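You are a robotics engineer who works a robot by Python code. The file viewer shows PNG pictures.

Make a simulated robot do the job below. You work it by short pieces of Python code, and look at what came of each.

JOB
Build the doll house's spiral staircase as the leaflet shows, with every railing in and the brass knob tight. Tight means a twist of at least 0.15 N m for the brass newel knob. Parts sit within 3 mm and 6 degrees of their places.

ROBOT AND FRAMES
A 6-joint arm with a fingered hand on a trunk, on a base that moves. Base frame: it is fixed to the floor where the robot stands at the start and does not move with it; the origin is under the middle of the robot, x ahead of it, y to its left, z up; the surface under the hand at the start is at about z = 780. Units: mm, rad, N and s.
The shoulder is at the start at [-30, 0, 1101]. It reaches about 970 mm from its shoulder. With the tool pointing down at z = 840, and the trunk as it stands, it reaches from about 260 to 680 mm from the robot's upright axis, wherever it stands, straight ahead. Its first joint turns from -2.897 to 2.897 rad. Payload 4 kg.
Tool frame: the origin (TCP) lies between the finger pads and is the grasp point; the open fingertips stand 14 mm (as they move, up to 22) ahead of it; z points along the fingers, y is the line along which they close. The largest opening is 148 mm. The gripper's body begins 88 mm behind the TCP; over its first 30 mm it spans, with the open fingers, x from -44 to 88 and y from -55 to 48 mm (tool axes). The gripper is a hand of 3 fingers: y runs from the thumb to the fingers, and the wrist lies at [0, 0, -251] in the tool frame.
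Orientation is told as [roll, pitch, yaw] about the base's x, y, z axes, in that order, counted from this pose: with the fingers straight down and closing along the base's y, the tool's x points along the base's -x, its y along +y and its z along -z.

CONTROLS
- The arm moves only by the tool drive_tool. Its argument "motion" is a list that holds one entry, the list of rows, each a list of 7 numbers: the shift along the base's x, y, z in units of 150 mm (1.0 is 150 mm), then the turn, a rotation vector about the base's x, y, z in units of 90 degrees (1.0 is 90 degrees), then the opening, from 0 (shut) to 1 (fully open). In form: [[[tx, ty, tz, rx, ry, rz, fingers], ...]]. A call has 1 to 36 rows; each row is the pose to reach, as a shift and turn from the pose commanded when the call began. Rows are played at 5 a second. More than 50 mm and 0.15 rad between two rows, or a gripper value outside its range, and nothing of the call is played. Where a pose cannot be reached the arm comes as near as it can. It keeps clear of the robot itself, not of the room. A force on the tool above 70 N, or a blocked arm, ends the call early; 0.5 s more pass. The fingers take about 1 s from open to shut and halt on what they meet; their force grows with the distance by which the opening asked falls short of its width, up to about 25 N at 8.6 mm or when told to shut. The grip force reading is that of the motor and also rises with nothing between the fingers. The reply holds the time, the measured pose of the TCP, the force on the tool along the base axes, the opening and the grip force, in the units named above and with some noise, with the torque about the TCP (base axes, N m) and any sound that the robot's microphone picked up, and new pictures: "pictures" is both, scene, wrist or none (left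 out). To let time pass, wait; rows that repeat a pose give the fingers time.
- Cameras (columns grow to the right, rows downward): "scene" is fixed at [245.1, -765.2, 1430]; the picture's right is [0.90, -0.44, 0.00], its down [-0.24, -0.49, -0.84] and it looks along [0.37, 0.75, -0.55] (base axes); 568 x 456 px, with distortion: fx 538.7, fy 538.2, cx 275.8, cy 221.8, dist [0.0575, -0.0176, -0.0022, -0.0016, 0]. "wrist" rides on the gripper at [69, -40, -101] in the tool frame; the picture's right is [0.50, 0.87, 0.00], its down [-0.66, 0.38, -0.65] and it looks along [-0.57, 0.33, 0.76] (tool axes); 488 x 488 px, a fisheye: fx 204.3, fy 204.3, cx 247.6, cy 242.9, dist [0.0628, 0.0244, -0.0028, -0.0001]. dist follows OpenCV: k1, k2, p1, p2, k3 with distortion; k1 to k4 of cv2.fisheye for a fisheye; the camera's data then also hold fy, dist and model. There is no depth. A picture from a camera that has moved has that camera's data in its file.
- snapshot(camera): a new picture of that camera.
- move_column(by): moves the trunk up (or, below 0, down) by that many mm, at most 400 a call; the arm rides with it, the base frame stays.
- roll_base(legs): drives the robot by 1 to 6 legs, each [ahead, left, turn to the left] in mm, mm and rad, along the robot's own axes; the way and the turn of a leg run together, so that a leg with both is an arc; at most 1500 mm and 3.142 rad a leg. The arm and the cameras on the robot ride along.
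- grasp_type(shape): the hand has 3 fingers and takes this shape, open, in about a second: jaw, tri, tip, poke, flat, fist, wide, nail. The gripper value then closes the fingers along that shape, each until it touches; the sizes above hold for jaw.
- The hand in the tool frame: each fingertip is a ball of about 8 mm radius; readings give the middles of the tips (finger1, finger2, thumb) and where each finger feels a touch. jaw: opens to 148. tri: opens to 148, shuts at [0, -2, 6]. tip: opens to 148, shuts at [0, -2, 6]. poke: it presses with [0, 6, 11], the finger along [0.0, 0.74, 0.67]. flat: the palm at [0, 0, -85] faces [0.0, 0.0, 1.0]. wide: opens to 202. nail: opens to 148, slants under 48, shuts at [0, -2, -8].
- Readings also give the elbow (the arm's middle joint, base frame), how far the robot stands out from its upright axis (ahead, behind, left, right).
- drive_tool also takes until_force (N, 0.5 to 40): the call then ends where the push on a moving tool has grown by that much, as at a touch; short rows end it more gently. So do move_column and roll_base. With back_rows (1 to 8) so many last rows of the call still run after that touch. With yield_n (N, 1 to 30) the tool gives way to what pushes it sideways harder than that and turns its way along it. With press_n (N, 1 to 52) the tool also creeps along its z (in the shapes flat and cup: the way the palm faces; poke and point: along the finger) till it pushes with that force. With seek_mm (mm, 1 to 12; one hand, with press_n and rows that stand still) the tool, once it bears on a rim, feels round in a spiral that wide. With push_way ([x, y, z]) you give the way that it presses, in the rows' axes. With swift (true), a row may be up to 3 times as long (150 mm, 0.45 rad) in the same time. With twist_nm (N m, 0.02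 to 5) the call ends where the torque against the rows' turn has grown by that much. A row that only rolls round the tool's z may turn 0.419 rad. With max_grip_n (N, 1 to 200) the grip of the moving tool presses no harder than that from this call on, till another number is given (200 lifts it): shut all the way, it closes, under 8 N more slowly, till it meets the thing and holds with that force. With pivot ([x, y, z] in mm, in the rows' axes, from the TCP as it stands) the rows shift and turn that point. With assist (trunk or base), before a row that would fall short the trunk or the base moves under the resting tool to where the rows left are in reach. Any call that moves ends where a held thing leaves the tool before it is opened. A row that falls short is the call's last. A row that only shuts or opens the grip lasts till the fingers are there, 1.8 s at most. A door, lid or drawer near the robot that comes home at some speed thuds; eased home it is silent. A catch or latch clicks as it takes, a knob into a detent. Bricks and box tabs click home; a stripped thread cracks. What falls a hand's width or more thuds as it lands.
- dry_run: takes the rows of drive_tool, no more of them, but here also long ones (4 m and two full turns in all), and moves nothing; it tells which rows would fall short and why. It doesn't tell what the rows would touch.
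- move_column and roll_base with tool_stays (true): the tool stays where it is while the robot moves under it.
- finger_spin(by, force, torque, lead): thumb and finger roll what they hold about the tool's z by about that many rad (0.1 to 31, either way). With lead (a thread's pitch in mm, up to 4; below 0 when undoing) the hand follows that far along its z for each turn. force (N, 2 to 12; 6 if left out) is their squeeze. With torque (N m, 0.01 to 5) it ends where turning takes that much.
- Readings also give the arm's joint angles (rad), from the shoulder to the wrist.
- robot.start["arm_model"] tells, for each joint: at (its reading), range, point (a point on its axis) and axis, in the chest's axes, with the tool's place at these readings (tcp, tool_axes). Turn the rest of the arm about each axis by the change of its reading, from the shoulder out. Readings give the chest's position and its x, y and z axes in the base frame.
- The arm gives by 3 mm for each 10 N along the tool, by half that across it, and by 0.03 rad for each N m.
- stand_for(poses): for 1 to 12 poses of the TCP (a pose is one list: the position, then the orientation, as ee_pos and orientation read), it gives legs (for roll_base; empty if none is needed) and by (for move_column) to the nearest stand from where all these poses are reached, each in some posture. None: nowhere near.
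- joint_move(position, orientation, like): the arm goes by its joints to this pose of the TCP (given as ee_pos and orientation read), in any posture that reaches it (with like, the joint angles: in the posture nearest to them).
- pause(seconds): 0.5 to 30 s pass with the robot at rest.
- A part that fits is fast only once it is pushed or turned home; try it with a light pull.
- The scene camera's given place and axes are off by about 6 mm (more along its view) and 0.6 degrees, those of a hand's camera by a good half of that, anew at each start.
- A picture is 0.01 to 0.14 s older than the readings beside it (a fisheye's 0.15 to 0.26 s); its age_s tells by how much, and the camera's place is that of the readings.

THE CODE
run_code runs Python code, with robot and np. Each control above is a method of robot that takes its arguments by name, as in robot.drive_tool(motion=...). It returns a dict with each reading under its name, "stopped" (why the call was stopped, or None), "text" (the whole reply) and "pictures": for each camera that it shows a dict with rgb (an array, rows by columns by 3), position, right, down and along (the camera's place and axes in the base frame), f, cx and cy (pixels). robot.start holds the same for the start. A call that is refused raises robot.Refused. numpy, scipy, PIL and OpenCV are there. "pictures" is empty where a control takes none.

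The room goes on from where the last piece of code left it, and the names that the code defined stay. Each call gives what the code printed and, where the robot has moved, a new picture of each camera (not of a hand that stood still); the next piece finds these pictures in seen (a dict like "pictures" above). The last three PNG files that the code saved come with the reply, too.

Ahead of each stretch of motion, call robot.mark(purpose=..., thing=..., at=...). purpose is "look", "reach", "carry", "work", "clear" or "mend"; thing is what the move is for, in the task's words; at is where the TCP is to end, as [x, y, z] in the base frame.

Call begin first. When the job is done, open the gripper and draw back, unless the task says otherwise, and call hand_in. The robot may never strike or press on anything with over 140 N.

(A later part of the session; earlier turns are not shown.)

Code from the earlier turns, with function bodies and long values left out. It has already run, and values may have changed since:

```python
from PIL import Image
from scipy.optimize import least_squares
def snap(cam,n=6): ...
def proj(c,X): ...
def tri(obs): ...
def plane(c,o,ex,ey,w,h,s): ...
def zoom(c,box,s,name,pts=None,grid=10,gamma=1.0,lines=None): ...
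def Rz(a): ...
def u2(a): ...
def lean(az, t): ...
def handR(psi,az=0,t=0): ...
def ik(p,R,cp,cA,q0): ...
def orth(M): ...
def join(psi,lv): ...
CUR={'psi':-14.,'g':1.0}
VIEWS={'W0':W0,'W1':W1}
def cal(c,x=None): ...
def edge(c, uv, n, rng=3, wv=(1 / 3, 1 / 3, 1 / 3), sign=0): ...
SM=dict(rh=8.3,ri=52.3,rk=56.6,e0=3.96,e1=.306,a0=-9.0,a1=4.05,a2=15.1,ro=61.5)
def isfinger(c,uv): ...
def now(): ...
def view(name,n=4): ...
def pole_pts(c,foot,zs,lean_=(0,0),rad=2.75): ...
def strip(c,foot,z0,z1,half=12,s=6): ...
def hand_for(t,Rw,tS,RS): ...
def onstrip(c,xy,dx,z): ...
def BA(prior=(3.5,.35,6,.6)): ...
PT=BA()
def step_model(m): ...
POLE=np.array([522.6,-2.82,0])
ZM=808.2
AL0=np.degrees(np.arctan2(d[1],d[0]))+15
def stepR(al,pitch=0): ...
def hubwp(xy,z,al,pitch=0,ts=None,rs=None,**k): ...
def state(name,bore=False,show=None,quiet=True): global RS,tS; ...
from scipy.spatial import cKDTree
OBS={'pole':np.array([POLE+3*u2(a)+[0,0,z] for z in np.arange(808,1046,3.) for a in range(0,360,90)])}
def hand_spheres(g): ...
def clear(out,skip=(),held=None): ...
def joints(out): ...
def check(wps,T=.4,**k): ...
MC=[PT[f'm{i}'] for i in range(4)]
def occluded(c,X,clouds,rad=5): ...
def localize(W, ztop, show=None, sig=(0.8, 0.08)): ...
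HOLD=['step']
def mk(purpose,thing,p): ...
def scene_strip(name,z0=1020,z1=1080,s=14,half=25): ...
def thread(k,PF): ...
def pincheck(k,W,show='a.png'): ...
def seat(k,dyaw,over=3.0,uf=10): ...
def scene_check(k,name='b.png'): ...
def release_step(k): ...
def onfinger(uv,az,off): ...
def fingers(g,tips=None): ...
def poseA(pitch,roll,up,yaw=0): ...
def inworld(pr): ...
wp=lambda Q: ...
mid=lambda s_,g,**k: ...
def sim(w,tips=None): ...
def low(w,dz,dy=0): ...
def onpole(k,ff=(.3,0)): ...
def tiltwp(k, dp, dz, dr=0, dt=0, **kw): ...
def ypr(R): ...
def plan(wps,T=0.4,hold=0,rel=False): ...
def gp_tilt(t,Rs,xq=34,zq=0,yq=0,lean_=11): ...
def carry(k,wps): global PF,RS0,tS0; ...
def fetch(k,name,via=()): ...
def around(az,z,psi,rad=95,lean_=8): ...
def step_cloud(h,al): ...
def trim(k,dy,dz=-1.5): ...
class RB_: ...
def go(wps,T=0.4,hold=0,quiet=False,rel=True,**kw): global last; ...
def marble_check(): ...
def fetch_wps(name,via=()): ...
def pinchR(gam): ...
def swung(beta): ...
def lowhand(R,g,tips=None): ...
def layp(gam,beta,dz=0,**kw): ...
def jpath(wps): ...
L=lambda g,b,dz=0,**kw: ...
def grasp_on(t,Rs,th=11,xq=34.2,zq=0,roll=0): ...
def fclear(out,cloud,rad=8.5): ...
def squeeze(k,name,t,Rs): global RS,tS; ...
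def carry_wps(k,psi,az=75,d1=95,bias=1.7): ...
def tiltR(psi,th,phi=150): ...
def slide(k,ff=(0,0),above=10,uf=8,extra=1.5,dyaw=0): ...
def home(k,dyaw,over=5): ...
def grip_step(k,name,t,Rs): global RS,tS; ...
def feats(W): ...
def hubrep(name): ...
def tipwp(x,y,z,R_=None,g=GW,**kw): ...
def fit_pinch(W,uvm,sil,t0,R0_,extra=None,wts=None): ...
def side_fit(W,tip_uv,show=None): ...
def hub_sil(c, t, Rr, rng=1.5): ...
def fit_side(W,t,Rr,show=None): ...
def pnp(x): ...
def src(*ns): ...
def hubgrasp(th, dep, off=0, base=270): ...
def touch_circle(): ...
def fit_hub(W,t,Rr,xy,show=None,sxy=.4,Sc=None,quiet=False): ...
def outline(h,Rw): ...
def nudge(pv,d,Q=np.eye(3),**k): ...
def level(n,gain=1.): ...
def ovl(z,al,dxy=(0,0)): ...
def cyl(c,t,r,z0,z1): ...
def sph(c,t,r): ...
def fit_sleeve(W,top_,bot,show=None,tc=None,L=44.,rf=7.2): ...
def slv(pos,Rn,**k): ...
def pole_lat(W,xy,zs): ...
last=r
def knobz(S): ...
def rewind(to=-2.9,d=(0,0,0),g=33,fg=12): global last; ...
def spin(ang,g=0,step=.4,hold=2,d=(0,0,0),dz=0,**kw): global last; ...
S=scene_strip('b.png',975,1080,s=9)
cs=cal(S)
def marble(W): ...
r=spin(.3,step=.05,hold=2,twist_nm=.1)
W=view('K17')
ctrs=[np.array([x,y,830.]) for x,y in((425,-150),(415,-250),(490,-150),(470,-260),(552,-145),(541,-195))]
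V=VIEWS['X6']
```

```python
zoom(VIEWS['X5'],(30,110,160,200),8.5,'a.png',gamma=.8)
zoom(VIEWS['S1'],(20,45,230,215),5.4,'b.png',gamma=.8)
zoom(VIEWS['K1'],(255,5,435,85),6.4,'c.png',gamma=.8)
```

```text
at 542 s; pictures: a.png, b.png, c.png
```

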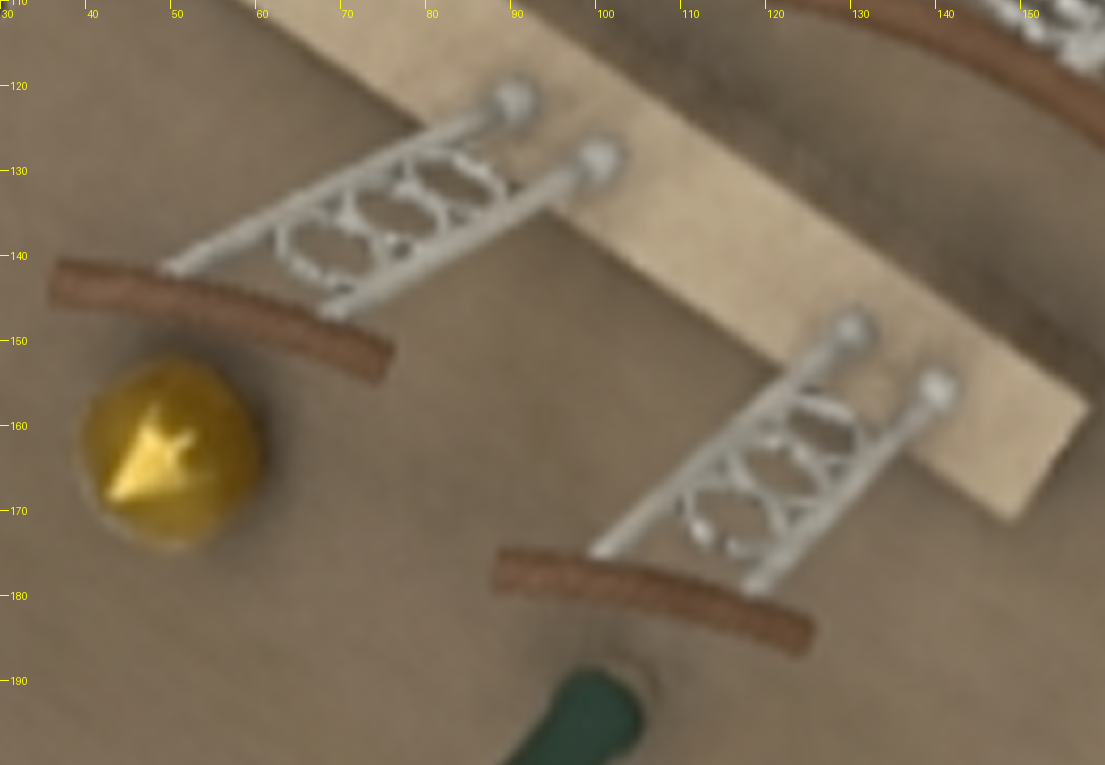

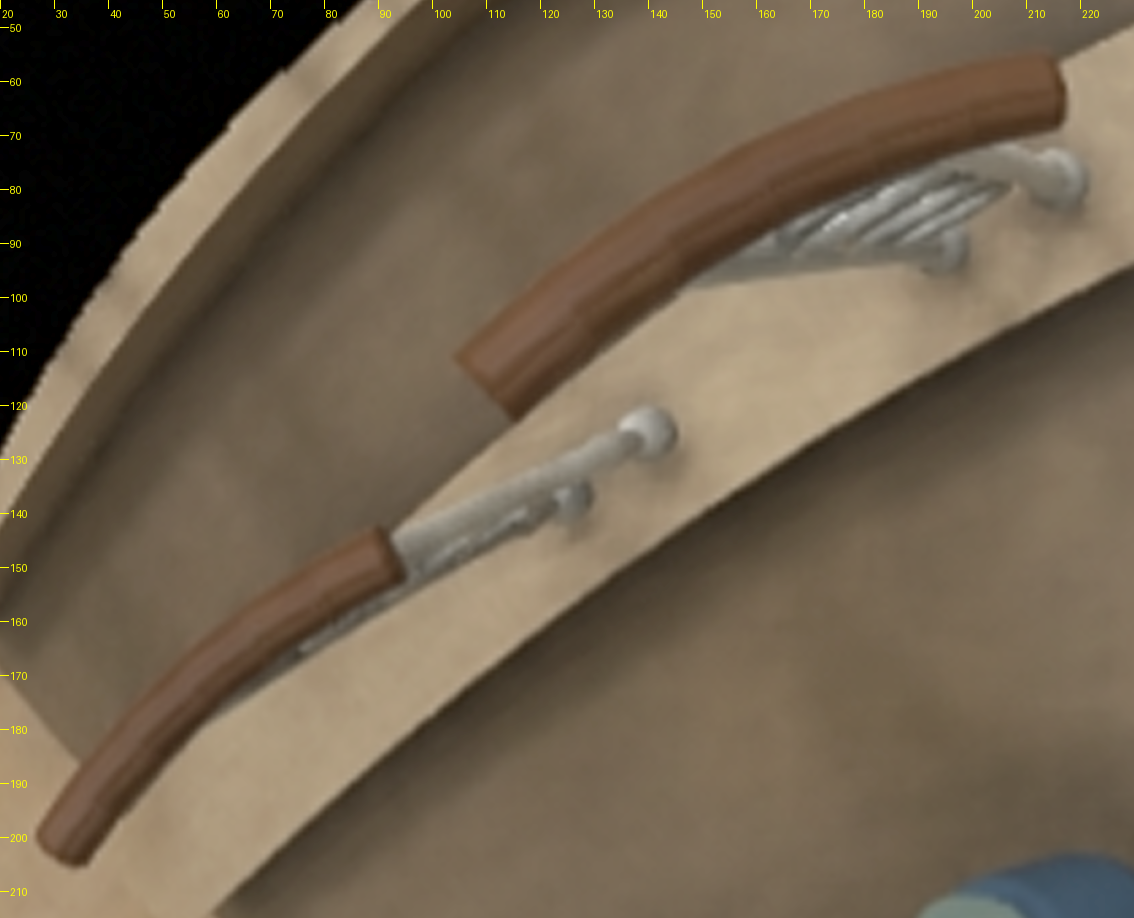

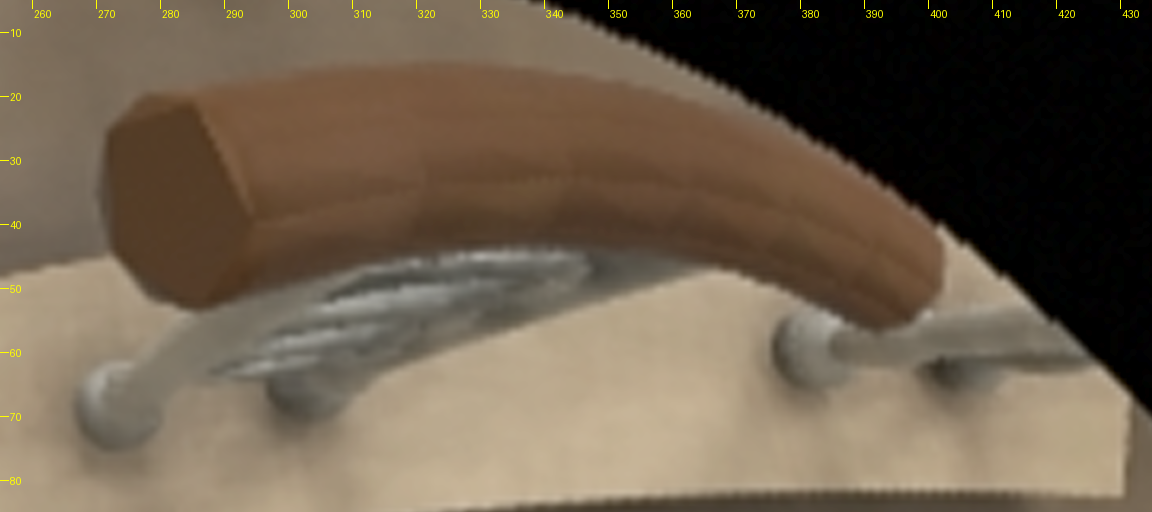

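```python
cX,cS1,cK=cal(VIEWS['X5']),cal(VIEWS['S1']),cal(VIEWS['K1'])
A={'a_f0':[(cX,(140.2,155.7)),(cS1,(215.5,78))],'a_f1':[(cX,(130,148.5)),(cS1,(194.5,91))],'a_lo':[(cX,(125.3,185)),(cS1,(216,62))],'a_hi':[(cX,(88.3,176.8)),(cS1,(110,116.5))],
'b_f0':[(cX,(100.3,128.8)),(cS1,(140.3,125)),(cK,(303,64.5))],'b_f1':[(cX,(90.4,122)),(cS1,(125.6,137)),(cK,(273.5,68.3))],'b_lo':[(cX,(75.5,152.8)),(cS1,(92.5,147.5)),(cK,(398,47))],'b_hi':[(cX,(36,143)),(cS1,(31.5,201.5)),(cK,(283,36))]}
TP={}
for k,v in A.items():
    X,e_=tri(v);TP[k]=X;print(k,X,np.round(e_,1).tolist(), tri(v[1:])[0] if len(v)>2 else '')
for n in'ab':
    f0,f1=TP[n+'_f0'],TP[n+'_f1'];u=(f1-f0);u[2]=0;print(np.linalg.norm(u),np.degrees(np.arctan2(u[1],u[0])));u/=np.linalg.norm(u);w=np.cross(u,[0,0,1]);m=(f0+f1)/2
    for e_ in('lo','hi'): d=TP[n+'_'+e_]-m;print('  ',e_,d@u,d@w,d[2])
f0,f1=TP['a_f0'],TP['a_f1'];u=u2(256.5);m=(f0+f1)/2
ims=[plane(cal(VIEWS[k]),np.r_[m[:2],880]-30*u,u,(0,0,-1),60,85,9) for k in('X5','X6')]
Image.fromarray(np.concatenate(ims,1)).save('a.png')
```

```text
a_f0 [ 564.51 -144.03  801.2 ] [[-1.2, -0.8], [2.8, -1.3]] 
a_f1 [ 562.03 -156.92  800.29] [[-1.2, -0.6], [2.4, -1.4]] 
a_lo [ 568.01 -137.13  853.56] [[-1.6, -1.0], [5.4, -2.4]] 
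a_hi [ 561.53 -162.96  871.49] [[-1.8, -0.1], [4.0, -4.4]] 
b_f0 [ 553.59 -193.08  801.41] [[-1.2, -0.6], [2.0, -0.6], [0.6, -0.8]] [ 553.53 -193.7   802.73]
b_f1 [ 550.74 -205.48  801.43] [[-1.3, -0.5], [1.5, -1.2], [0.7, -0.1]] [ 550.75 -205.98  802.84]
b_lo [ 556.44 -185.9   855.14] [[-1.9, -0.1], [3.3, -2.8], [0.8, -1.2]] [ 556.47 -186.94  856.28]
b_hi [ 550.33 -212.17  870.94] [[-1.5, -0.3], [2.0, -1.4], [3.6, -1.6]] [ 550.26 -212.77  871.58]
13.125812052563054 -100.89169311736802
   lo -14.000503559304738 -2.1348162079084076 52.8170212733595
   hi 12.588129251985755 -0.6540464811600155 70.7448484480467
12.72998668593071 -102.92013809858831
   lo -13.992394448189359 -1.1731791894133126 53.71588589284852
   hi 12.978908667193252 -1.0941562144109533 69.51695372456322
at 542 s; pictures: a.png
```

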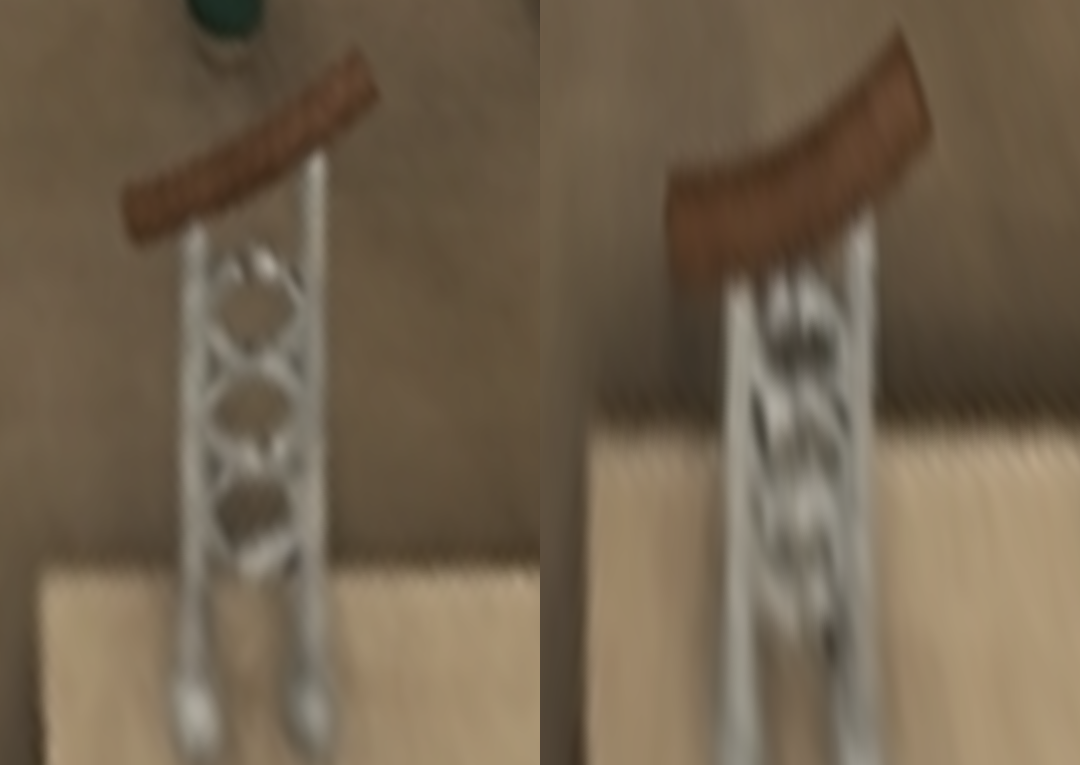

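```python
RM=dict(z0=63.,b0=-14.3,b1=13.4,peg=6.5)
def rail_pts(n=12): 
    b=np.linspace(RM['b0'],RM['b1'],n);return np.c_[56.6*np.cos(np.radians(b))-56.23,56.6*np.sin(np.radians(b)),RM['z0']+.6*b]
def rail_cloud(t=np.zeros(3),R=np.eye(3),peg=False):
    P_=np.r_[rail_pts(),[[0,s*6.45,z] for s in(1,-1) for z in np.arange(-RM['peg'] if peg else 1,RM['z0']+s*4,3.)],[[0,0,z] for z in np.arange(18,53,4.)]];return t+P_@R.T
def rail_seat(k): al=AL0+30*k-2.5-.08*k;return POLE+56.23*u2(al)+[0,0,ZM+1.2+18*(k+1)],al
def rail_hand(t,al,phi=27,h=35,s=-1.5,back=0,out=0,near=None):
    psi=al-210
    R=lean(al,out)@handR(psi,al+90,phi);c=t+s*u2(al)+[0,0,h]
    return c-R@[0,0,4+back],R,psi
def hand2(r_):
    g=2*(r_-8);S=[]
    F=fingers(g,[np.r_[(r_*u2(a))[:2],4.5] for a in(30,150,270)])
    for i,a in enumerate((30,150,270)):
        S.append(np.r_[(r_*u2(a))[:2],4.5,7.]);S+=[np.r_[q,rr] for q,rr in zip(F[i],np.r_[9,9,9,9.5,10,10.5,10,10,10,10.5,11,11.5])]
        S+=[np.r_[F[i][-1]+(np.r_[(37*u2(a))[:2],-85]-F[i][-1])*t,11.5] for t in np.linspace(.2,1,5)]
    for a in range(0,360,20):
        for z,rr in((-100,36),(-112,35),(-124,31),(-145,22),(-170,22),(-195,32)): S.append((*(rr*u2(a))[:2],z,12))
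    S+=[(0,0,-251,62),(74,-43,-107,24),(52,-30,-115,12)];return np.array(S)
col=np.array([POLE+(8.25 if z<990 else 7.2)*u2(a)+[0,0,z] for a in range(0,360,15) for z in np.arange(810,1034,2.)])
OBS['sleeve']=col;OBS['sknob']=np.array([POLE+np.interp(z,[1033,1036,1050,1058],[9,12.5,12.5,1])*u2(a)+[0,0,z] for a in range(0,360,15) for z in np.arange(1033,1059,2.)])
def fine_step(k):
    al=AL0+30*k;P_=[[x,s*(3.92+.304*x),z] for x in np.arange(6,50,1.5) for s in(1,.5,0,-.5,-1) for z in(0,-3)]+[r_*u2(a)+[0,0,z] for r_ in(52,55,58,61.5) for a in np.arange(-20,20.1,2) for z in(0,-4.5,-9)]
    return np.array(P_)@Rz(al).T+POLE+[0,0,ZM+1.2+18*(k+1)]
for k in range(10): OBS[f's{k}']=fine_step(k)
def clr(p,R,r_,extra={}):
    S=hand2(r_);X=p+S[:,:3]@R.T;o={}
    for k,cl in {**OBS,**extra}.items():
        if k in('rails','pole'): continue
        d=cKDTree(cl).query(X)[0]-S[:,3]-(2.3 if k[0]=='R' else 0)
        if d.min()<9: o[k]=(round(float(d.min()),1),int(d.argmin()))
    return o
cp,cA=np.array(last['chest position']),orth(np.array(last['chest axes']))
def ikq(p,R,psi):
    q=np.array([0,.4,0,1.6,0,1.,-np.radians(psi)-1.85]);q,e=ik(p,R,cp,cA,q);return q,e
for phi in(22,27,32):
  print('phi',phi)
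  for k in range(10):
    t,al=rail_seat(k);ex={f'R{j}':rail_cloud(rail_seat(j)[0],Rz(rail_seat(j)[1])) for j in range(k)}
    p,R,psi=rail_hand(t,al,phi);psi=psi-360 if psi>75 else psi;q,e=ikq(p,R,psi)
    p2=rail_hand(t,al,phi,s=5)[0]
    print(k,round(psi),q,clr(p,R,7,ex),clr(p+[0,0,14],R,7,ex),clr(p2,R,17,ex))
```

```text
: (6.9, 26), 's4': (4.3, 30), 'sleeve': (2.8, 30)}
1 -61 [ 0.18  0.35  0.    2.2   0.84  0.56 -1.67] {'s2': (7.9, 37), 's4': (7.6, 27), 's5': (3.7, 30), 's6': (8.6, 30), 'sleeve': (2.3, 30), 'R0': (-0.5, 4)} {'s6': (7.2, 30), 'sleeve': (2.3, 30), 'R0': (-0.7, 1)} {'s2': (7.7, 36), 's3': (8.8, 24), 's4': (6.9, 26), 's5': (4.4, 30), 'sleeve': (2.8, 30), 'R0': (7.8, 2)}
2 -31 [ 0.23  0.4   0.    2.01  0.52  0.84 -1.91] {'s3': (7.9, 37), 's5': (7.6, 27), 's6': (3.7, 30), 's7': (8.6, 30), 'sleeve': (2.3, 30), 'R1': (-0.5, 4)} {'s7': (7.2, 30), 'sleeve': (2.3, 30), 'R1': (-0.7, 1)} {'s3': (7.7, 36), 's4': (8.8, 24), 's5': (6.9, 26), 's6': (4.4, 30), 'sleeve': (2.8, 30), 'R1': (7.8, 2)}
3 -1 [ 0.21  0.46  0.    1.8   0.28  1.07 -2.19] {'s4': (7.9, 37), 's6': (7.6, 27), 's7': (3.7, 30), 's8': (8.6, 30), 'sleeve': (2.3, 30), 'R2': (-0.5, 4)} {'s8': (7.2, 30), 'sleeve': (2.3, 30), 'sknob': (8.2, 90), 'R2': (-0.7, 1)} {'s4': (7.7, 36), 's5': (8.8, 24), 's6': (6.9, 26), 's7': (4.4, 30), 'sleeve': (2.8, 30), 'R2': (7.8, 2)}
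4 29 [ 0.15  0.53  0.    1.61  0.08  1.24 -2.51] {'s5': (8.0, 37), 's7': (7.6, 27), 's8': (3.7, 30), 's9': (8.6, 30), 'sleeve': (2.3, 30), 'sknob': (8.0, 90), 'R3': (-0.5, 4)} {'s9': (7.2, 30), 'sleeve': (3.0, 29), 'sknob': (8.1, 90), 'R3': (-0.7, 1)} {'s5': (7.7, 36), 's6': (8.8, 24), 's7': (7.0, 26), 's8': (4.4, 30), 'sleeve': (2.8, 30), 'R3': (7.8, 2)}
5 58 [ 0.05  0.56  0.    1.48 -0.1   1.32 -2.85] {'s6': (8.0, 37), 's8': (7.6, 27), 's9': (3.7, 30), 'sleeve': (3.3, 30), 'sknob': (9.0, 90), 'R4': (-0.5, 4)} {'sleeve': (3.3, 30), 'sknob': (7.7, 33), 'R4': (-0.7, 1)} {'s6': (7.7, 36), 's7': (8.9, 24), 's8': (7.0, 26), 's9': (4.4, 30), 'sleeve': (3.8, 29), 'R4': (7.8, 2)}
6 -272 [-0.05  0.54  0.    1.46 -0.26  1.3   3.08] {'s7': (8.0, 37), 's9': (7.6, 27), 'sleeve': (3.4, 30), 'sknob': (5.8, 32), 'R5': (-0.5, 4)} {'sleeve': (3.4, 30), 'sknob': (1.1, 30), 'R5': (-0.7, 1)} {'s7': (7.8, 36), 's8': (8.9, 24), 's9': (7.0, 26), 'sleeve': (3.8, 30), 'sknob': (7.5, 32), 'R5': (7.8, 2)}
7 -242 [-0.15  0.47  0.    1.54 -0.4   1.19  2.74] {'s8': (8.1, 37), 'sleeve': (3.4, 30), 'sknob': (-0.8, 30), 'R6': (-0.5, 4)} {'sleeve': (6.2, 28), 'sknob': (-1.8, 30), 'R6': (-0.7, 1)} {'s8': (7.8, 36), 's9': (8.9, 24), 'sleeve': (3.8, 30), 'sknob': (-0.4, 30), 'R6': (7.8, 2)}
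8 -212 [-0.22  0.35  0.    1.7  -0.5   1.01  2.38] {'s9': (8.1, 37), 'sleeve': (7.6, 27), 'sknob': (-1.7, 30), 'R7': (-0.5, 4)} {'sknob': (1.7, 27), 'R7': (-0.7, 1)} {'s9': (7.8, 36), 'sleeve': (7.2, 27), 'sknob': (-1.3, 30), 'R7': (7.8, 2)}
9 -182 [-0.26  0.2   0.    1.88 -0.54  0.81  1.96] {'sknob': (3.0, 27), 'R8': (-0.5, 4)} {'sknob': (7.5, 24), 'R8': (-0.7, 1)} {'sknob': (2.5, 26), 'R8': (7.8, 2)}
phi 27
0 -91 [ 0.1   0.35  0.    2.35  1.67  0.36 -1.94] {'s1': (7.3, 37), 's2': (8.3, 24), 's3': (6.3, 27), 's4': (3.9, 30), 'sleeve': (5.4, 30)} {'sleeve': (5.4, 30)} {'s1': (6.8, 37), 's2': (7.7, 24), 's3': (5.9, 27), 's4': (4.6, 30), 'sleeve': (5.8, 30)}
1 -61 [ 0.24  0.37  0.    2.2   0.97  0.63 -1.84] {'s2': (7.3, 37), 's3': (8.3, 24), 's4': (6.3, 27), 's5': (3.9, 30), 'sleeve': (5.4, 30), 'R0': (0.2, 4)} {'sleeve': (5.4, 30), 'R0': (-0.3, 1)} {'s2': (6.8, 37), 's3': (7.7, 24), 's4': (6.0, 27), 's5': (4.6, 30), 'sleeve': (5.8, 30), 'R0': (7.4, 2)}
2 -31 [ 0.27  0.43  0.    1.98  0.58  0.91 -1.98] {'s3': (7.3, 37), 's4': (8.3, 24), 's5': (6.3, 27), 's6': (3.9, 30), 'sleeve': (5.4, 30), 'R1': (0.2, 4)} {'sleeve': (5.4, 30), 'R1': (-0.3, 1)} {'s3': (6.8, 37), 's4': (7.7, 24), 's5': (6.0, 27), 's6': (4.6, 30), 'sleeve': (5.8, 29), 'R1': (7.4, 2)}
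3 -1 [ 0.24  0.51  0.    1.74  0.32  1.16 -2.22] {'s4': (7.3, 37), 's5': (8.4, 24), 's6': (6.3, 27), 's7': (4.0, 30), 'sleeve': (5.4, 30), 'R2': (0.2, 4)} {'sleeve': (5.4, 30), 'R2': (-0.3, 1)} {'s4': (6.8, 37), 's5': (7.7, 24), 's6': (6.0, 27), 's7': (4.7, 30), 'sleeve': (5.8, 29), 'R2': (7.4, 2)}
4 29 [ 0.15  0.59  0.    1.53  0.09  1.35 -2.51] {'s5': (7.4, 37), 's6': (8.4, 24), 's7': (6.4, 27), 's8': (4.0, 30), 'sleeve': (5.4, 30), 'R3': (0.2, 4)} {'sleeve': (5.6, 29), 'R3': (-0.3, 1)} {'s5': (6.8, 37), 's6': (7.7, 24), 's7': (6.0, 27), 's8': (4.7, 30), 'sleeve': (5.8, 29), 'R3': (7.4, 2)}
5 58 [ 0.04  0.62  0.    1.4  -0.11  1.43 -2.84] {'s6': (7.4, 37), 's7': (8.4, 24), 's8': (6.4, 27), 's9': (4.0, 30), 'sleeve': (5.7, 29), 'R4': (0.2, 4)} {'sleeve': (6.4, 30), 'R4': (-0.3, 1)} {'s6': (6.8, 37), 's7': (7.7, 24), 's8': (6.1, 27), 's9': (4.7, 30), 'sleeve': (6.0, 29), 'R4': (7.4, 2)}
6 -272 [-0.07  0.59  0.    1.39 -0.3   1.39  3.11] {'s7': (7.4, 37), 's8': (8.4, 24), 's9': (6.4, 27), 'sleeve': (6.4, 30), 'R5': (0.2, 4)} {'sleeve': (6.4, 30), 'sknob': (4.6, 30), 'R5': (-0.3, 1)} {'s7': (6.8, 37), 's8': (7.8, 24), 's9': (6.1, 27), 'sleeve': (6.8, 29), 'R5': (7.4, 2)}
7 -242 [-0.18  0.5   0.    1.51 -0.46  1.25  2.79] {'s8': (7.5, 37), 's9': (8.5, 24), 'sleeve': (6.4, 30), 'sknob': (2.6, 30), 'R6': (0.2, 4)} {'sleeve': (7.7, 28), 'sknob': (1.1, 30), 'R6': (-0.3, 1)} {'s8': (6.8, 37), 's9': (7.8, 24), 'sleeve': (6.8, 29), 'sknob': (3.0, 30), 'R6': (7.4, 2)}
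8 -212 [-0.26  0.36  0.    1.7  -0.6   1.04  2.48] {'s9': (7.5, 37), 'sleeve': (8.7, 27), 'sknob': (1.1, 30), 'R7': (0.2, 4)} {'sknob': (3.0, 28), 'R7': (-0.3, 1)} {'s9': (6.8, 37), 'sleeve': (8.4, 27), 'sknob': (1.6, 30), 'R7': (7.4, 2)}
9 -182 [-0.3   0.19  0.    1.92 -0.69  0.79  2.12] {'sknob': (3.9, 27), 'R8': (0.2, 4)} {'sknob': (7.6, 24), 'R8': (-0.3, 1)} {'sknob': (3.3, 26), 'R8': (7.4, 2)}
phi 32
0 -91 [ 0.14  0.37  0.    2.38 -1.28 -0.47  0.97] {'s1': (6.7, 37), 's2': (7.1, 24), 's3': (4.9, 27), 's4': (4.3, 30), 'sleeve': (8.2, 29)} {'sleeve': (8.2, 29)} {'s1': (5.8, 37), 's2': (6.5, 24), 's3': (4.6, 27), 's4': (5.0, 30), 'sleeve': (8.2, 28)}
1 -61 [ 0.28  0.4   0.    2.21  1.08  0.7  -1.98] {'s2': (6.7, 37), 's3': (7.1, 24), 's4': (4.9, 27), 's5': (4.3, 30), 'sleeve': (8.2, 29), 'R0': (1.2, 4)} {'sleeve': (8.2, 29), 'R0': (0.2, 1)} {'s2': (5.8, 37), 's3': (6.5, 24), 's4': (4.6, 27), 's5': (5.0, 30), 'sleeve': (8.2, 28), 'R0': (7.2, 1)}
2 -31 [ 0.31  0.47  0.    1.95  0.64  0.99 -2.05] {'s3': (6.8, 37), 's4': (7.1, 24), 's5': (5.0, 27), 's6': (4.3, 30), 'sleeve': (8.2, 29), 'R1': (1.2, 4)} {'sleeve': (8.2, 29), 'R1': (0.2, 1)} {'s3': (5.8, 37), 's4': (6.5, 24), 's5': (4.6, 27), 's6': (5.1, 30), 'sleeve': (8.2, 28), 'R1': (7.2, 1)}
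3 -1 [ 0.25  0.57  0.    1.67  0.34  1.26 -2.24] {'s4': (6.8, 37), 's5': (7.2, 24), 's6': (5.0, 27), 's7': (4.3, 30), 'sleeve': (8.2, 29), 'R2': (1.2, 4)} {'sleeve': (8.2, 29), 'R2': (0.2, 1)} {'s4': (5.8, 37), 's5': (6.5, 24), 's6': (4.6, 27), 's7': (5.1, 30), 'sleeve': (8.2, 28), 'R2': (7.2, 1)}
4 29 [ 0.16  0.65  0.    1.44  0.1   1.46 -2.51] {'s5': (6.8, 37), 's6': (7.2, 24), 's7': (5.0, 27), 's8': (4.4, 30), 'sleeve': (8.2, 29), 'R3': (1.2, 4)} {'sleeve': (8.2, 29), 'R3': (0.2, 1)} {'s5': (5.8, 37), 's6': (6.5, 24), 's7': (4.7, 27), 's8': (5.1, 30), 'sleeve': (8.2, 28), 'R3': (7.2, 1)}
5 58 [ 0.03  0.68  0.    1.31 -0.13  1.54 -2.83] {'s6': (6.9, 37), 's7': (7.2, 24), 's8': (5.0, 27), 's9': (4.4, 30), 'sleeve': (8.2, 29), 'R4': (1.2, 4)} {'R4': (0.2, 1)} {'s6': (5.8, 37), 's7': (6.6, 24), 's8': (4.7, 27), 's9': (5.1, 30), 'sleeve': (8.2, 28), 'R4': (7.2, 1)}
6 -272 [-0.09  0.65  0.    1.32 -0.34  1.49  3.13] {'s7': (6.9, 37), 's8': (7.2, 24), 's9': (5.1, 27), 'R5': (1.2, 4)} {'sknob': (8.3, 30), 'R5': (0.2, 1)} {'s7': (5.8, 37), 's8': (6.6, 24), 's9': (4.7, 27), 'R5': (7.2, 1)}
7 -242 [-0.21  0.54  0.    1.48 -0.53  1.32  2.84] {'s8': (6.9, 37), 's9': (7.2, 24), 'sknob': (6.3, 30), 'R6': (1.2, 4)} {'sknob': (4.0, 29), 'R6': (0.2, 1)} {'s8': (5.8, 37), 's9': (6.6, 24), 'sknob': (6.7, 30), 'R6': (7.2, 1)}
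8 -212 [-0.3   0.38  0.    1.71 -0.7   1.08  2.57] {'s9': (6.9, 37), 'sknob': (4.0, 28), 'R7': (1.2, 4)} {'sknob': (4.4, 28), 'R7': (0.2, 1)} {'s9': (5.8, 37), 'sknob': (4.0, 28), 'R7': (7.2, 1)}
9 -182 [-0.34  0.19  0.    1.96 -0.84  0.8   2.28] {'sknob': (5.1, 27), 'R8': (1.2, 4)} {'sknob': (7.8, 24), 'R8': (0.2, 1)} {'sknob': (4.4, 26), 'R8': (7.2, 1)}
at 542 s; pictures: none, as the robot has not moved
```

```python
AR=166.7;ZR=801.3
RK={}
for i,n in((2,2),(1,4),(0,4)):
    for j in range(n): RK[f'{i}{"abcd"[j]}']=np.array([563.3,-151.1,ZR])+50.1*j*u2(AR+90)+62*(2-i)*u2(AR)
def rail_lines(t,R):
    L=[rail_pts(),[[0,-6.45,z] for z in np.linspace(0,59,8)],[[0,6.45,z] for z in np.linspace(0,67,8)]];return [t+np.array(l)@R.T for l in L]
def show_racks(V,box,s,name,c=None):
    c=cal(V) if c is None else c;zoom(V,box,s,name,gamma=.8,lines=[proj(c,l) for t in RK.values() for l in rail_lines(t,Rz(AR))])
show_racks(VIEWS['S0'],(0,0,260,210),4.3,'a.png');show_racks(VIEWS['K0'],(200,0,460,130),4.3,'b.png');show_racks(S,(195,270,325,405),7.5,'c.png')
```

```text
at 542 s; pictures: a.png, b.png, c.png
```

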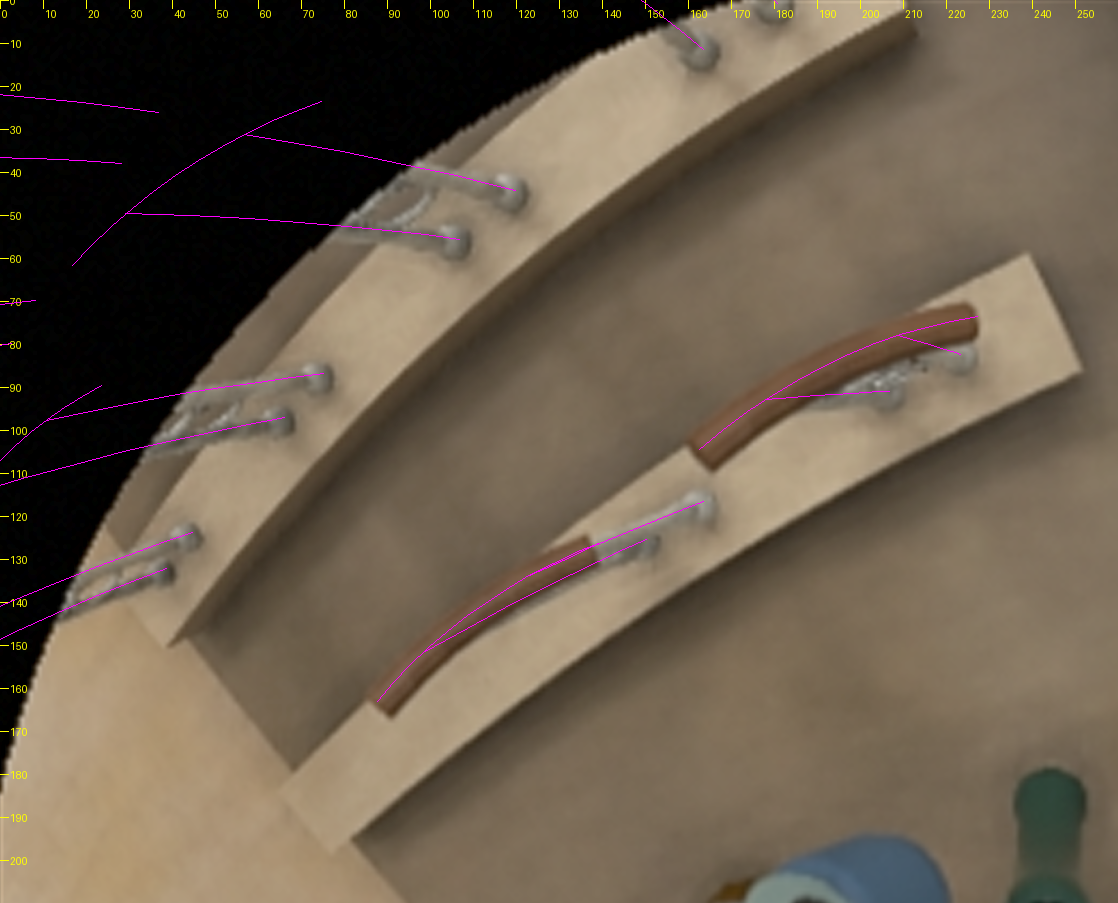

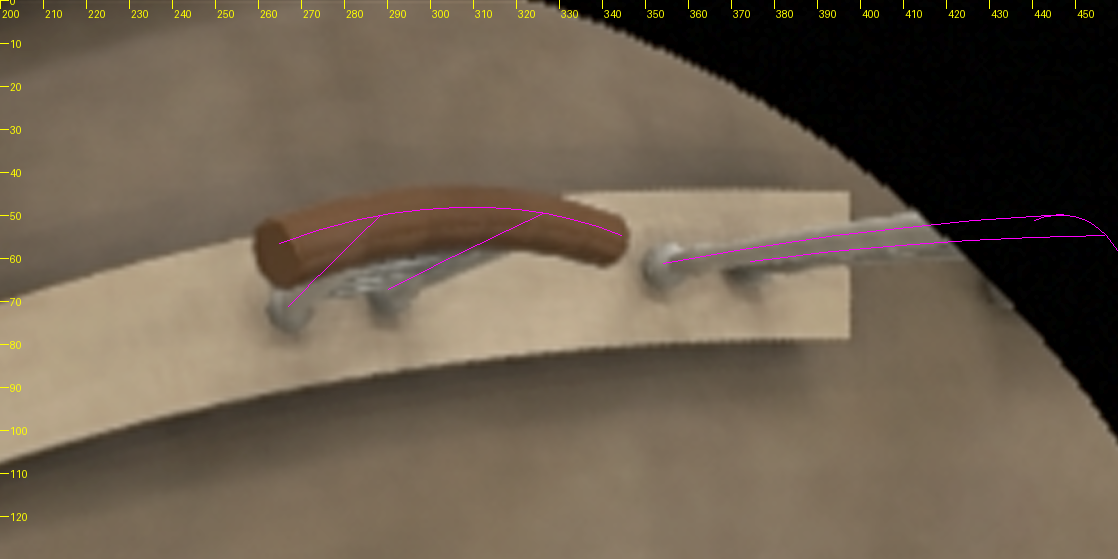

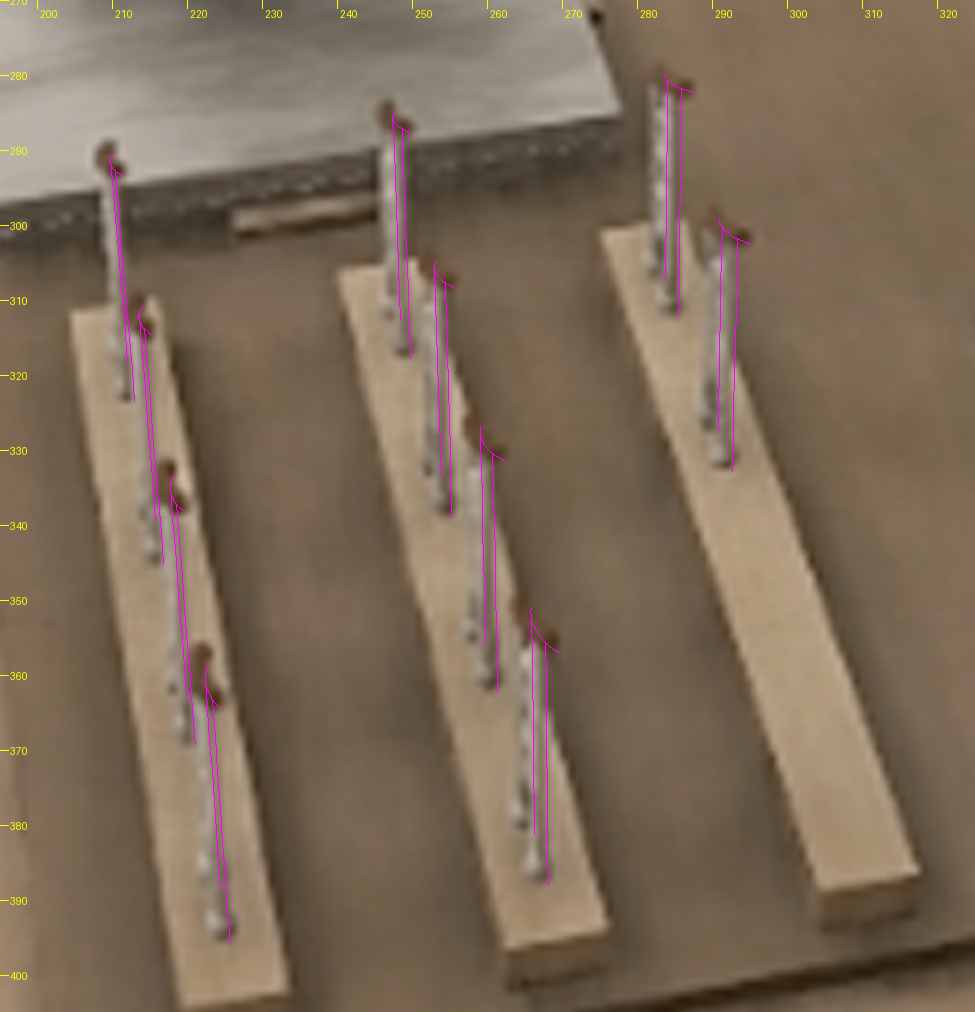

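```python
OBS.pop('rails',None);OBS.pop('pole',None)
def world(k,left):
    ex={f'R{j}':rail_cloud(rail_seat(j)[0],Rz(rail_seat(j)[1])) for j in range(k)}
    ex.update({f'Rk{n}':rail_cloud(RK[n],Rz(AR)) for n in left});return ex
for phi,h in((30,36),(-30,42)):
  print('phi',phi)
  for n in RK:
    p,R,psi=rail_hand(RK[n],AR,phi,h);q,e=ikq(p,R,psi);ex=world(6,[m for m in RK if m!=n])
    print(n,q,clr(p,R,7,ex),clr(rail_hand(RK[n],AR,phi,h,s=3)[0],R,19,ex))
  for k in range(10):
    t,al=rail_seat(k);ex=world(k,[]);p,R,psi=rail_hand(t,al,phi,h);psi=psi-360 if psi>75 else psi;q,e=ikq(p,R,psi)
    print(k,round(psi),q,clr(p,R,7,ex),clr(p+[0,0,14],R,7,ex),clr(rail_hand(t,al,phi,h,s=5)[0],R,17,ex))
  print('own',clr(*rail_hand(RK['2a'],AR,phi,h)[:2],8,{'Rown':RK['2a']+rail_pts()@Rz(AR).T}))
```

```text
phi 30
2a [ 0.44  0.85  0.    1.36  0.6   1.12 -1.86] {'Rk2b': (2.4, 44)} {'Rk2b': (7.6, 42)}
2b [ 0.51  0.91  0.    1.24  0.56  1.21 -1.87] {} {}
1a [ 0.49  0.74  0.    1.62  0.63  1.02 -1.99] {'Rk1b': (2.4, 44)} {'Rk2a': (7.5, 30), 'Rk1b': (7.6, 42)}
1b [ 0.56  0.8   0.    1.5   0.58  1.1  -2.  ] {'Rk1c': (2.4, 44)} {'Rk2b': (7.5, 30), 'Rk1c': (7.6, 42)}
1c [ 0.63  0.87  0.    1.36  0.54  1.19 -2.01] {'Rk1d': (2.4, 44)} {'Rk1d': (7.6, 42)}
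1d [ 0.7   0.95  0.    1.19  0.5   1.29 -2.01] {} {}
0a [ 0.55  0.66  0.    1.83  0.65  0.94 -2.12] {'Rk0b': (2.4, 44)} {'Rk1a': (7.5, 30), 'Rk0b': (7.6, 42)}
0b [ 0.63  0.71  0.    1.72  0.6   1.02 -2.13] {'Rk0c': (2.4, 44)} {'Rk1b': (7.5, 30), 'Rk0c': (7.6, 42)}
0c [ 0.7   0.77  0.    1.59  0.55  1.1  -2.13] {'Rk0d': (2.4, 44)} {'Rk1c': (7.5, 30), 'Rk0d': (7.6, 42)}
0d [ 0.76  0.85  0.    1.43  0.5   1.2  -2.13] {} {'Rk1d': (7.5, 30)}
0 -91 [ 0.13  0.36  0.    2.37 -1.35 -0.42  1.06] {'s1': (7.9, 37), 's2': (8.4, 24), 's3': (6.1, 27), 's4': (4.4, 30), 'sleeve': (7.2, 29)} {'sleeve': (7.2, 29)} {'s1': (6.9, 37), 's2': (7.8, 24), 's3': (5.8, 27), 's4': (5.1, 30), 'sleeve': (7.4, 28)}
1 -61 [ 0.27  0.38  0.    2.2   1.04  0.67 -1.93] {'s2': (7.9, 37), 's3': (8.4, 24), 's4': (6.1, 27), 's5': (4.4, 30), 'sleeve': (7.2, 29), 'R0': (0.9, 4)} {'sleeve': (7.2, 29), 'R0': (0.2, 1)} {'s2': (6.9, 37), 's3': (7.8, 24), 's4': (5.8, 27), 's5': (5.1, 30), 'sleeve': (7.4, 28), 'R0': (6.9, 1)}
2 -31 [ 0.3   0.45  0.    1.96  0.62  0.96 -2.02] {'s3': (7.9, 37), 's4': (8.5, 24), 's5': (6.1, 27), 's6': (4.4, 30), 'sleeve': (7.2, 29), 'R1': (0.9, 4)} {'sleeve': (7.2, 29), 'R1': (0.2, 1)} {'s3': (6.9, 37), 's4': (7.9, 24), 's5': (5.8, 27), 's6': (5.2, 30), 'sleeve': (7.4, 28), 'R1': (6.9, 1)}
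3 -1 [ 0.25  0.54  0.    1.7   0.33  1.22 -2.23] {'s4': (7.9, 37), 's5': (8.5, 24), 's6': (6.2, 27), 's7': (4.5, 30), 'sleeve': (7.2, 29), 'R2': (0.9, 4)} {'sleeve': (7.2, 29), 'R2': (0.2, 1)} {'s4': (6.9, 37), 's5': (7.9, 24), 's6': (5.9, 27), 's7': (5.2, 30), 'sleeve': (7.4, 28), 'R2': (6.9, 1)}
4 29 [ 0.15  0.62  0.    1.47  0.1   1.42 -2.51] {'s5': (8.0, 37), 's6': (8.5, 24), 's7': (6.2, 27), 's8': (4.5, 30), 'sleeve': (7.2, 29), 'R3': (0.9, 4)} {'sleeve': (7.2, 29), 'R3': (0.2, 1)} {'s5': (6.9, 37), 's6': (7.9, 24), 's7': (5.9, 27), 's8': (5.2, 30), 'sleeve': (7.4, 28), 'R3': (6.9, 1)}
5 58 [ 0.04  0.66  0.    1.34 -0.12  1.5  -2.84] {'s6': (8.0, 37), 's7': (8.5, 24), 's8': (6.2, 27), 's9': (4.5, 30), 'sleeve': (7.3, 29), 'R4': (0.9, 4)} {'sleeve': (8.2, 29), 'R4': (0.2, 1)} {'s6': (6.9, 37), 's7': (7.9, 24), 's8': (5.9, 27), 's9': (5.2, 30), 'sleeve': (7.4, 28), 'R4': (6.9, 1)}
6 -272 [-0.08  0.62  0.    1.35 -0.32  1.45  3.12] {'s7': (8.0, 37), 's8': (8.5, 24), 's9': (6.2, 27), 'sleeve': (8.2, 29), 'R5': (0.9, 4)} {'sleeve': (8.2, 29), 'sknob': (6.3, 30), 'R5': (0.2, 1)} {'s7': (6.9, 37), 's8': (7.9, 24), 's9': (5.9, 27), 'sleeve': (8.4, 28), 'R5': (6.9, 1)}
7 -242 [-0.2   0.52  0.    1.49 -0.5   1.29  2.82] {'s8': (8.1, 37), 's9': (8.6, 24), 'sleeve': (8.2, 29), 'sknob': (4.4, 30), 'R6': (0.9, 4)} {'sleeve': (8.9, 28), 'sknob': (3.0, 30), 'R6': (0.2, 1)} {'s8': (7.0, 37), 's9': (7.9, 24), 'sleeve': (8.4, 28), 'sknob': (4.7, 30), 'R6': (6.9, 1)}
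8 -212 [-0.29  0.37  0.    1.71 -0.66  1.07  2.54] {'s9': (8.1, 37), 'sknob': (3.0, 30), 'R7': (0.9, 4)} {'sknob': (4.1, 28), 'R7': (0.2, 1)} {'s9': (7.0, 37), 'sknob': (3.1, 28), 'R7': (6.9, 1)}
9 -182 [-0.33  0.19  0.    1.95 -0.78  0.79  2.21] {'sknob': (4.7, 26), 'R8': (0.9, 4)} {'sknob': (8.0, 24), 'R8': (0.2, 1)} {'sknob': (4.0, 26), 'R8': (6.9, 1)}
own {'Rown': (-2.4, 4)}
phi -30
2a [ 0.01  0.7   0.    1.64 -0.77  0.8  -0.47] {'s5': (5.2, 163), 's6': (1.8, 61), 's7': (3.8, 62), 'sknob': (2.9, 162), 'R4': (-2.1, 163), 'R5': (1.7, 163)} {'s5': (3.3, 60), 's6': (-1.3, 61), 's7': (3.0, 62), 'sknob': (-1.4, 162), 'R4': (-1.8, 163), 'R5': (4.4, 163)}
2b [ 0.1   0.71  0.    1.63 -0.78  0.76 -0.54] {'Rk2a': (3.2, 8)} {}
1a [ 0.01  0.6   0.    1.89 -0.88  0.7  -0.32] {'s4': (-6.3, 17), 's5': (-10.3, 66), 's6': (-10.8, 79), 's9': (1.8, 77), 'sleeve': (-28.9, 162), 'sknob': (-48.8, 162), 'R3': (8.1, 56), 'R4': (-12.1, 159), 'R5': (-8.9, 66)} {'s3': (7.9, 14), 's4': (-6.8, 16), 's5': (-10.7, 78), 's6': (-11.0, 85), 's9': (0.9, 77), 'sleeve': (-29.6, 162), 'sknob': (-51.0, 162), 'R3': (4.5, 56), 'R4': (-11.3, 61), 'R5': (-10.5, 78)}
1b [ 0.11  0.61  0.    1.87 -0.91  0.66 -0.39] {'sleeve': (-1.0, 162), 'sknob': (-13.1, 162), 'R5': (0.4, 83), 'Rk1a': (3.2, 8)} {'sleeve': (-1.7, 162), 'sknob': (-13.8, 162), 'R5': (1.1, 83)}
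1c [ 0.21  0.62  0.    1.84 -0.92  0.62 -0.48] {'Rk1b': (3.2, 8)} {}
1d [ 0.31  0.65  0.    1.79 -0.91  0.58 -0.58] {'Rk1c': (3.2, 8)} {}
0a [ 0.01  0.51  0.    2.11 -1.02  0.62 -0.15] {'s4': (5.4, 78), 's5': (3.1, 90), 'sleeve': (-9.0, 162), 'sknob': (-22.1, 162), 'R2': (6.1, 74), 'R3': (-10.9, 80), 'R4': (-10.8, 85)} {'s4': (6.2, 78), 's5': (6.9, 90), 'sleeve': (-5.4, 162), 'sknob': (-18.0, 162), 'R2': (6.0, 74), 'R3': (-8.1, 80), 'R4': (-7.5, 92)}
0b [ 0.13  0.52  0.    2.09 -1.07  0.58 -0.21] {'sknob': (2.8, 162), 'Rk0a': (3.2, 8)} {'sknob': (5.7, 162)}
0c [ 0.24  0.53  0.    2.06 -1.1   0.53 -0.29] {'Rk0b': (3.2, 8)} {}
0d [ 0.35  0.56  0.    2.   -1.1   0.49 -0.4 ] {'Rk0c': (3.2, 8)} {}
0 -91 [-0.24  0.65  0.    1.66 -0.3   1.17  0.21] {'s9': (-8.7, 104), 'sleeve': (7.1, 29)} {'s9': (-9.5, 103), 'sleeve': (7.1, 29)} {'s9': (-4.2, 104), 'sleeve': (7.4, 29)}
1 -61 [-0.3   0.5   0.    1.92 -0.57  0.98 -0.02] {'sleeve': (7.1, 29), 'R0': (0.9, 4)} {'sleeve': (7.1, 29), 'R0': (-3.2, 2)} {'sleeve': (7.4, 29), 'R0': (8.9, 1)}
2 -31 [-0.29  0.34  0.    2.16 -0.9   0.75 -0.22] {'sleeve': (7.1, 29), 'R1': (0.9, 4)} {'sleeve': (7.1, 29), 'R1': (-3.2, 2)} {'sleeve': (7.4, 29), 'R1': (8.9, 1)}
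3 -1 [-0.18  0.2   0.    2.34 -1.29  0.48 -0.43] {'sleeve': (7.1, 29), 'R2': (0.9, 4)} {'sleeve': (7.1, 29), 'R2': (-3.2, 2)} {'sleeve': (7.4, 29), 'R2': (8.9, 1)}
4 29 [ 0.03  0.12  0.    2.38 -1.77  0.13 -0.61] {'sleeve': (7.1, 29), 'R3': (0.9, 4)} {'sleeve': (7.4, 28), 'R3': (-3.2, 2)} {'sleeve': (7.4, 29), 'R3': (8.9, 1)}
5 58 [ 0.22  0.14  0.    2.27  1.21  0.26 -4.18] {'sleeve': (7.9, 28), 'R4': (0.9, 4)} {'sleeve': (8.2, 29), 'R4': (-3.2, 2)} {'sleeve': (7.9, 27), 'R4': (8.9, 1)}
6 -272 [0.3  0.24 0.   2.04 0.91 0.64 1.9 ] {'sleeve': (8.2, 29), 'R5': (0.9, 4)} {'sleeve': (8.2, 29), 'sknob': (3.7, 30), 'R5': (-3.2, 2)} {'sleeve': (8.4, 29), 'R5': (8.9, 1)}
7 -242 [0.28 0.36 0.   1.77 0.7  0.98 1.69] {'sleeve': (8.2, 29), 'sknob': (3.1, 30), 'R6': (0.9, 4)} {'sknob': (2.9, 29), 'R6': (-3.2, 2)} {'sleeve': (8.4, 29), 'sknob': (3.4, 30), 'R6': (8.9, 1)}
8 -212 [0.21 0.47 0.   1.51 0.53 1.29 1.45] {'sknob': (3.0, 29), 'R7': (0.9, 4)} {'sknob': (5.0, 26), 'R7': (-3.2, 2)} {'sknob': (3.2, 28), 'R7': (8.9, 1)}
9 -182 [0.1  0.54 0.   1.31 0.36 1.54 1.18] {'sknob': (6.1, 25), 'R8': (0.9, 4)} {'R8': (-3.2, 2)} {'sknob': (4.9, 25), 'R8': (8.9, 1)}
own {'s5': (5.2, 163), 's6': (1.8, 61), 's7': (3.8, 62), 'sknob': (2.9, 162), 'Rown': (-3.6, 40)}
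at 542 s; pictures: none, as the robot has not moved
```

```python
def check2(wps,ex={},held=None,T=.4,rfix=None,skip=()):
    rows,out=plan(wps,T);res={};ts=np.linspace(0,len(out)-1,3*len(out));cl={k:cKDTree(v) for k,v in {**OBS,**ex}.items() if k not in skip}
    for t in ts:
        o=np.array([np.interp(t,np.arange(len(out)),out[:,j]) for j in range(8)]);R=join(o[3],o[4:7]);S=hand2(rfix or max(7,o[7]*74+8))
        if held is not None: S=np.r_[S,np.c_[held,np.full(len(held),2.3)]]
        X=o[:3]+S[:,:3]@R.T
        for k,tr in cl.items():
            d=tr.query(X,distance_upper_bound=90)[0]-S[:,3]-(2.3 if k[0]=='R' else 0)
            if d.min()<res.get(k,(12,))[0]: res[k]=(round(float(d.min()),1),round(float(t),1),int(d.argmin()))
    print('rows',len(rows),res,joints(out));return res
LEFT=list(RK);PHI,HG=30,33
n='2b';p,R=now();CUR['g']=27/148
pg,Rg,ps=rail_hand(RK[n],AR,PHI,HG,s=2.5);ax=Rg[:,2]
wps=[dict(g=40,t=.3),dict(p=p+[0,-4,36],v=110),dict(p=[540,-150,1040],R=handR(-85,256,14),psi=-85,v=220),dict(p=pg-70*ax,R=Rg,psi=ps,g=24,v=200),dict(p=pg-20*ax,v=110),dict(p=pg,v=45)]
check2(wps,world(0,LEFT))
```

```text
rows 22 {'sleeve': (8.9, 0.0, 0), 'sknob': (1.9, 0.0, 1), 'Rk2b': (2.1, 18.1, 1)} J5 -0.00..0.56 J6min 1.02 J7 -1.88..0.51 J4min 1.18 err 0.0 maxdq 0.21
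at 542 s; pictures: none, as the robot has not moved
```

```python
pg,Rg,ps=rail_hand(RK[n],AR,PHI,HG,s=4)
mk('clear','brass newel knob',p+[0,-4,36]);go([dict(g=40,t=.3),dict(p=p+[0,-2,34],v=110)],T=.2,quiet=True,max_grip_n=10);HOLD[0]=None
wps=[dict(p=[540,-150,1040],R=handR(-85,256,14),psi=-85,v=220),dict(p=pg-70*ax,R=Rg,psi=ps,g=26,v=200),dict(p=pg-25*ax,v=110),dict(p=pg,v=40)]
check2(wps,world(0,LEFT));mk('reach','first railing',pg);go(wps,hold=2,rel=False)
W=view('G0');cw=cal(W);S=snap('scene',8)
zoom(W,(190,170,310,290),9,'a.png',gamma=.75,lines=[proj(cw,l) for l in rail_lines(RK[n],Rz(AR))]);zoom(W,(190,170,310,290),9,'b.png',gamma=.75)
```

```text
at [ 521.33   -7.35 1078.5 ] psi -133.5 miss [-0.38 -1.33  0.73] fk-cmd [0. 0. 0.] rows 5
rows 20 {'Rk2b': (4.2, 15.5, 1)} J5 0.01..0.56 J6min 1.11 J7 -1.89..0.46 J4min 1.19 err 0.0 maxdq 0.21
t:548.2 | force:[-0.3, -0.3, -0.5] | torque:[0.01, 0.03, -0.01] | grip_width:27.7 | gripper_force:0.0 | fingertips:[[18.4, 10.4, 5.5], [-17.9, 11.3, 6.3], [0.7, -21.8, 5.3]] | joint angles:[0.511, 0.904, 0.0, 1.269, 0.565, 1.185, -1.885] {'mean force': [-0.43, 0.35, -0.37], "joints allow a turn about the tool's z of": [4.887, -1.047]}
  at [ 548.   -198.54  837.32] psi -43.4 miss [ 0.58  2.34 -0.44] fk-cmd [ 0.58  2.34 -0.44] rows 22
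at 548 s; pictures: scene, wrist, a.png, b.png
```

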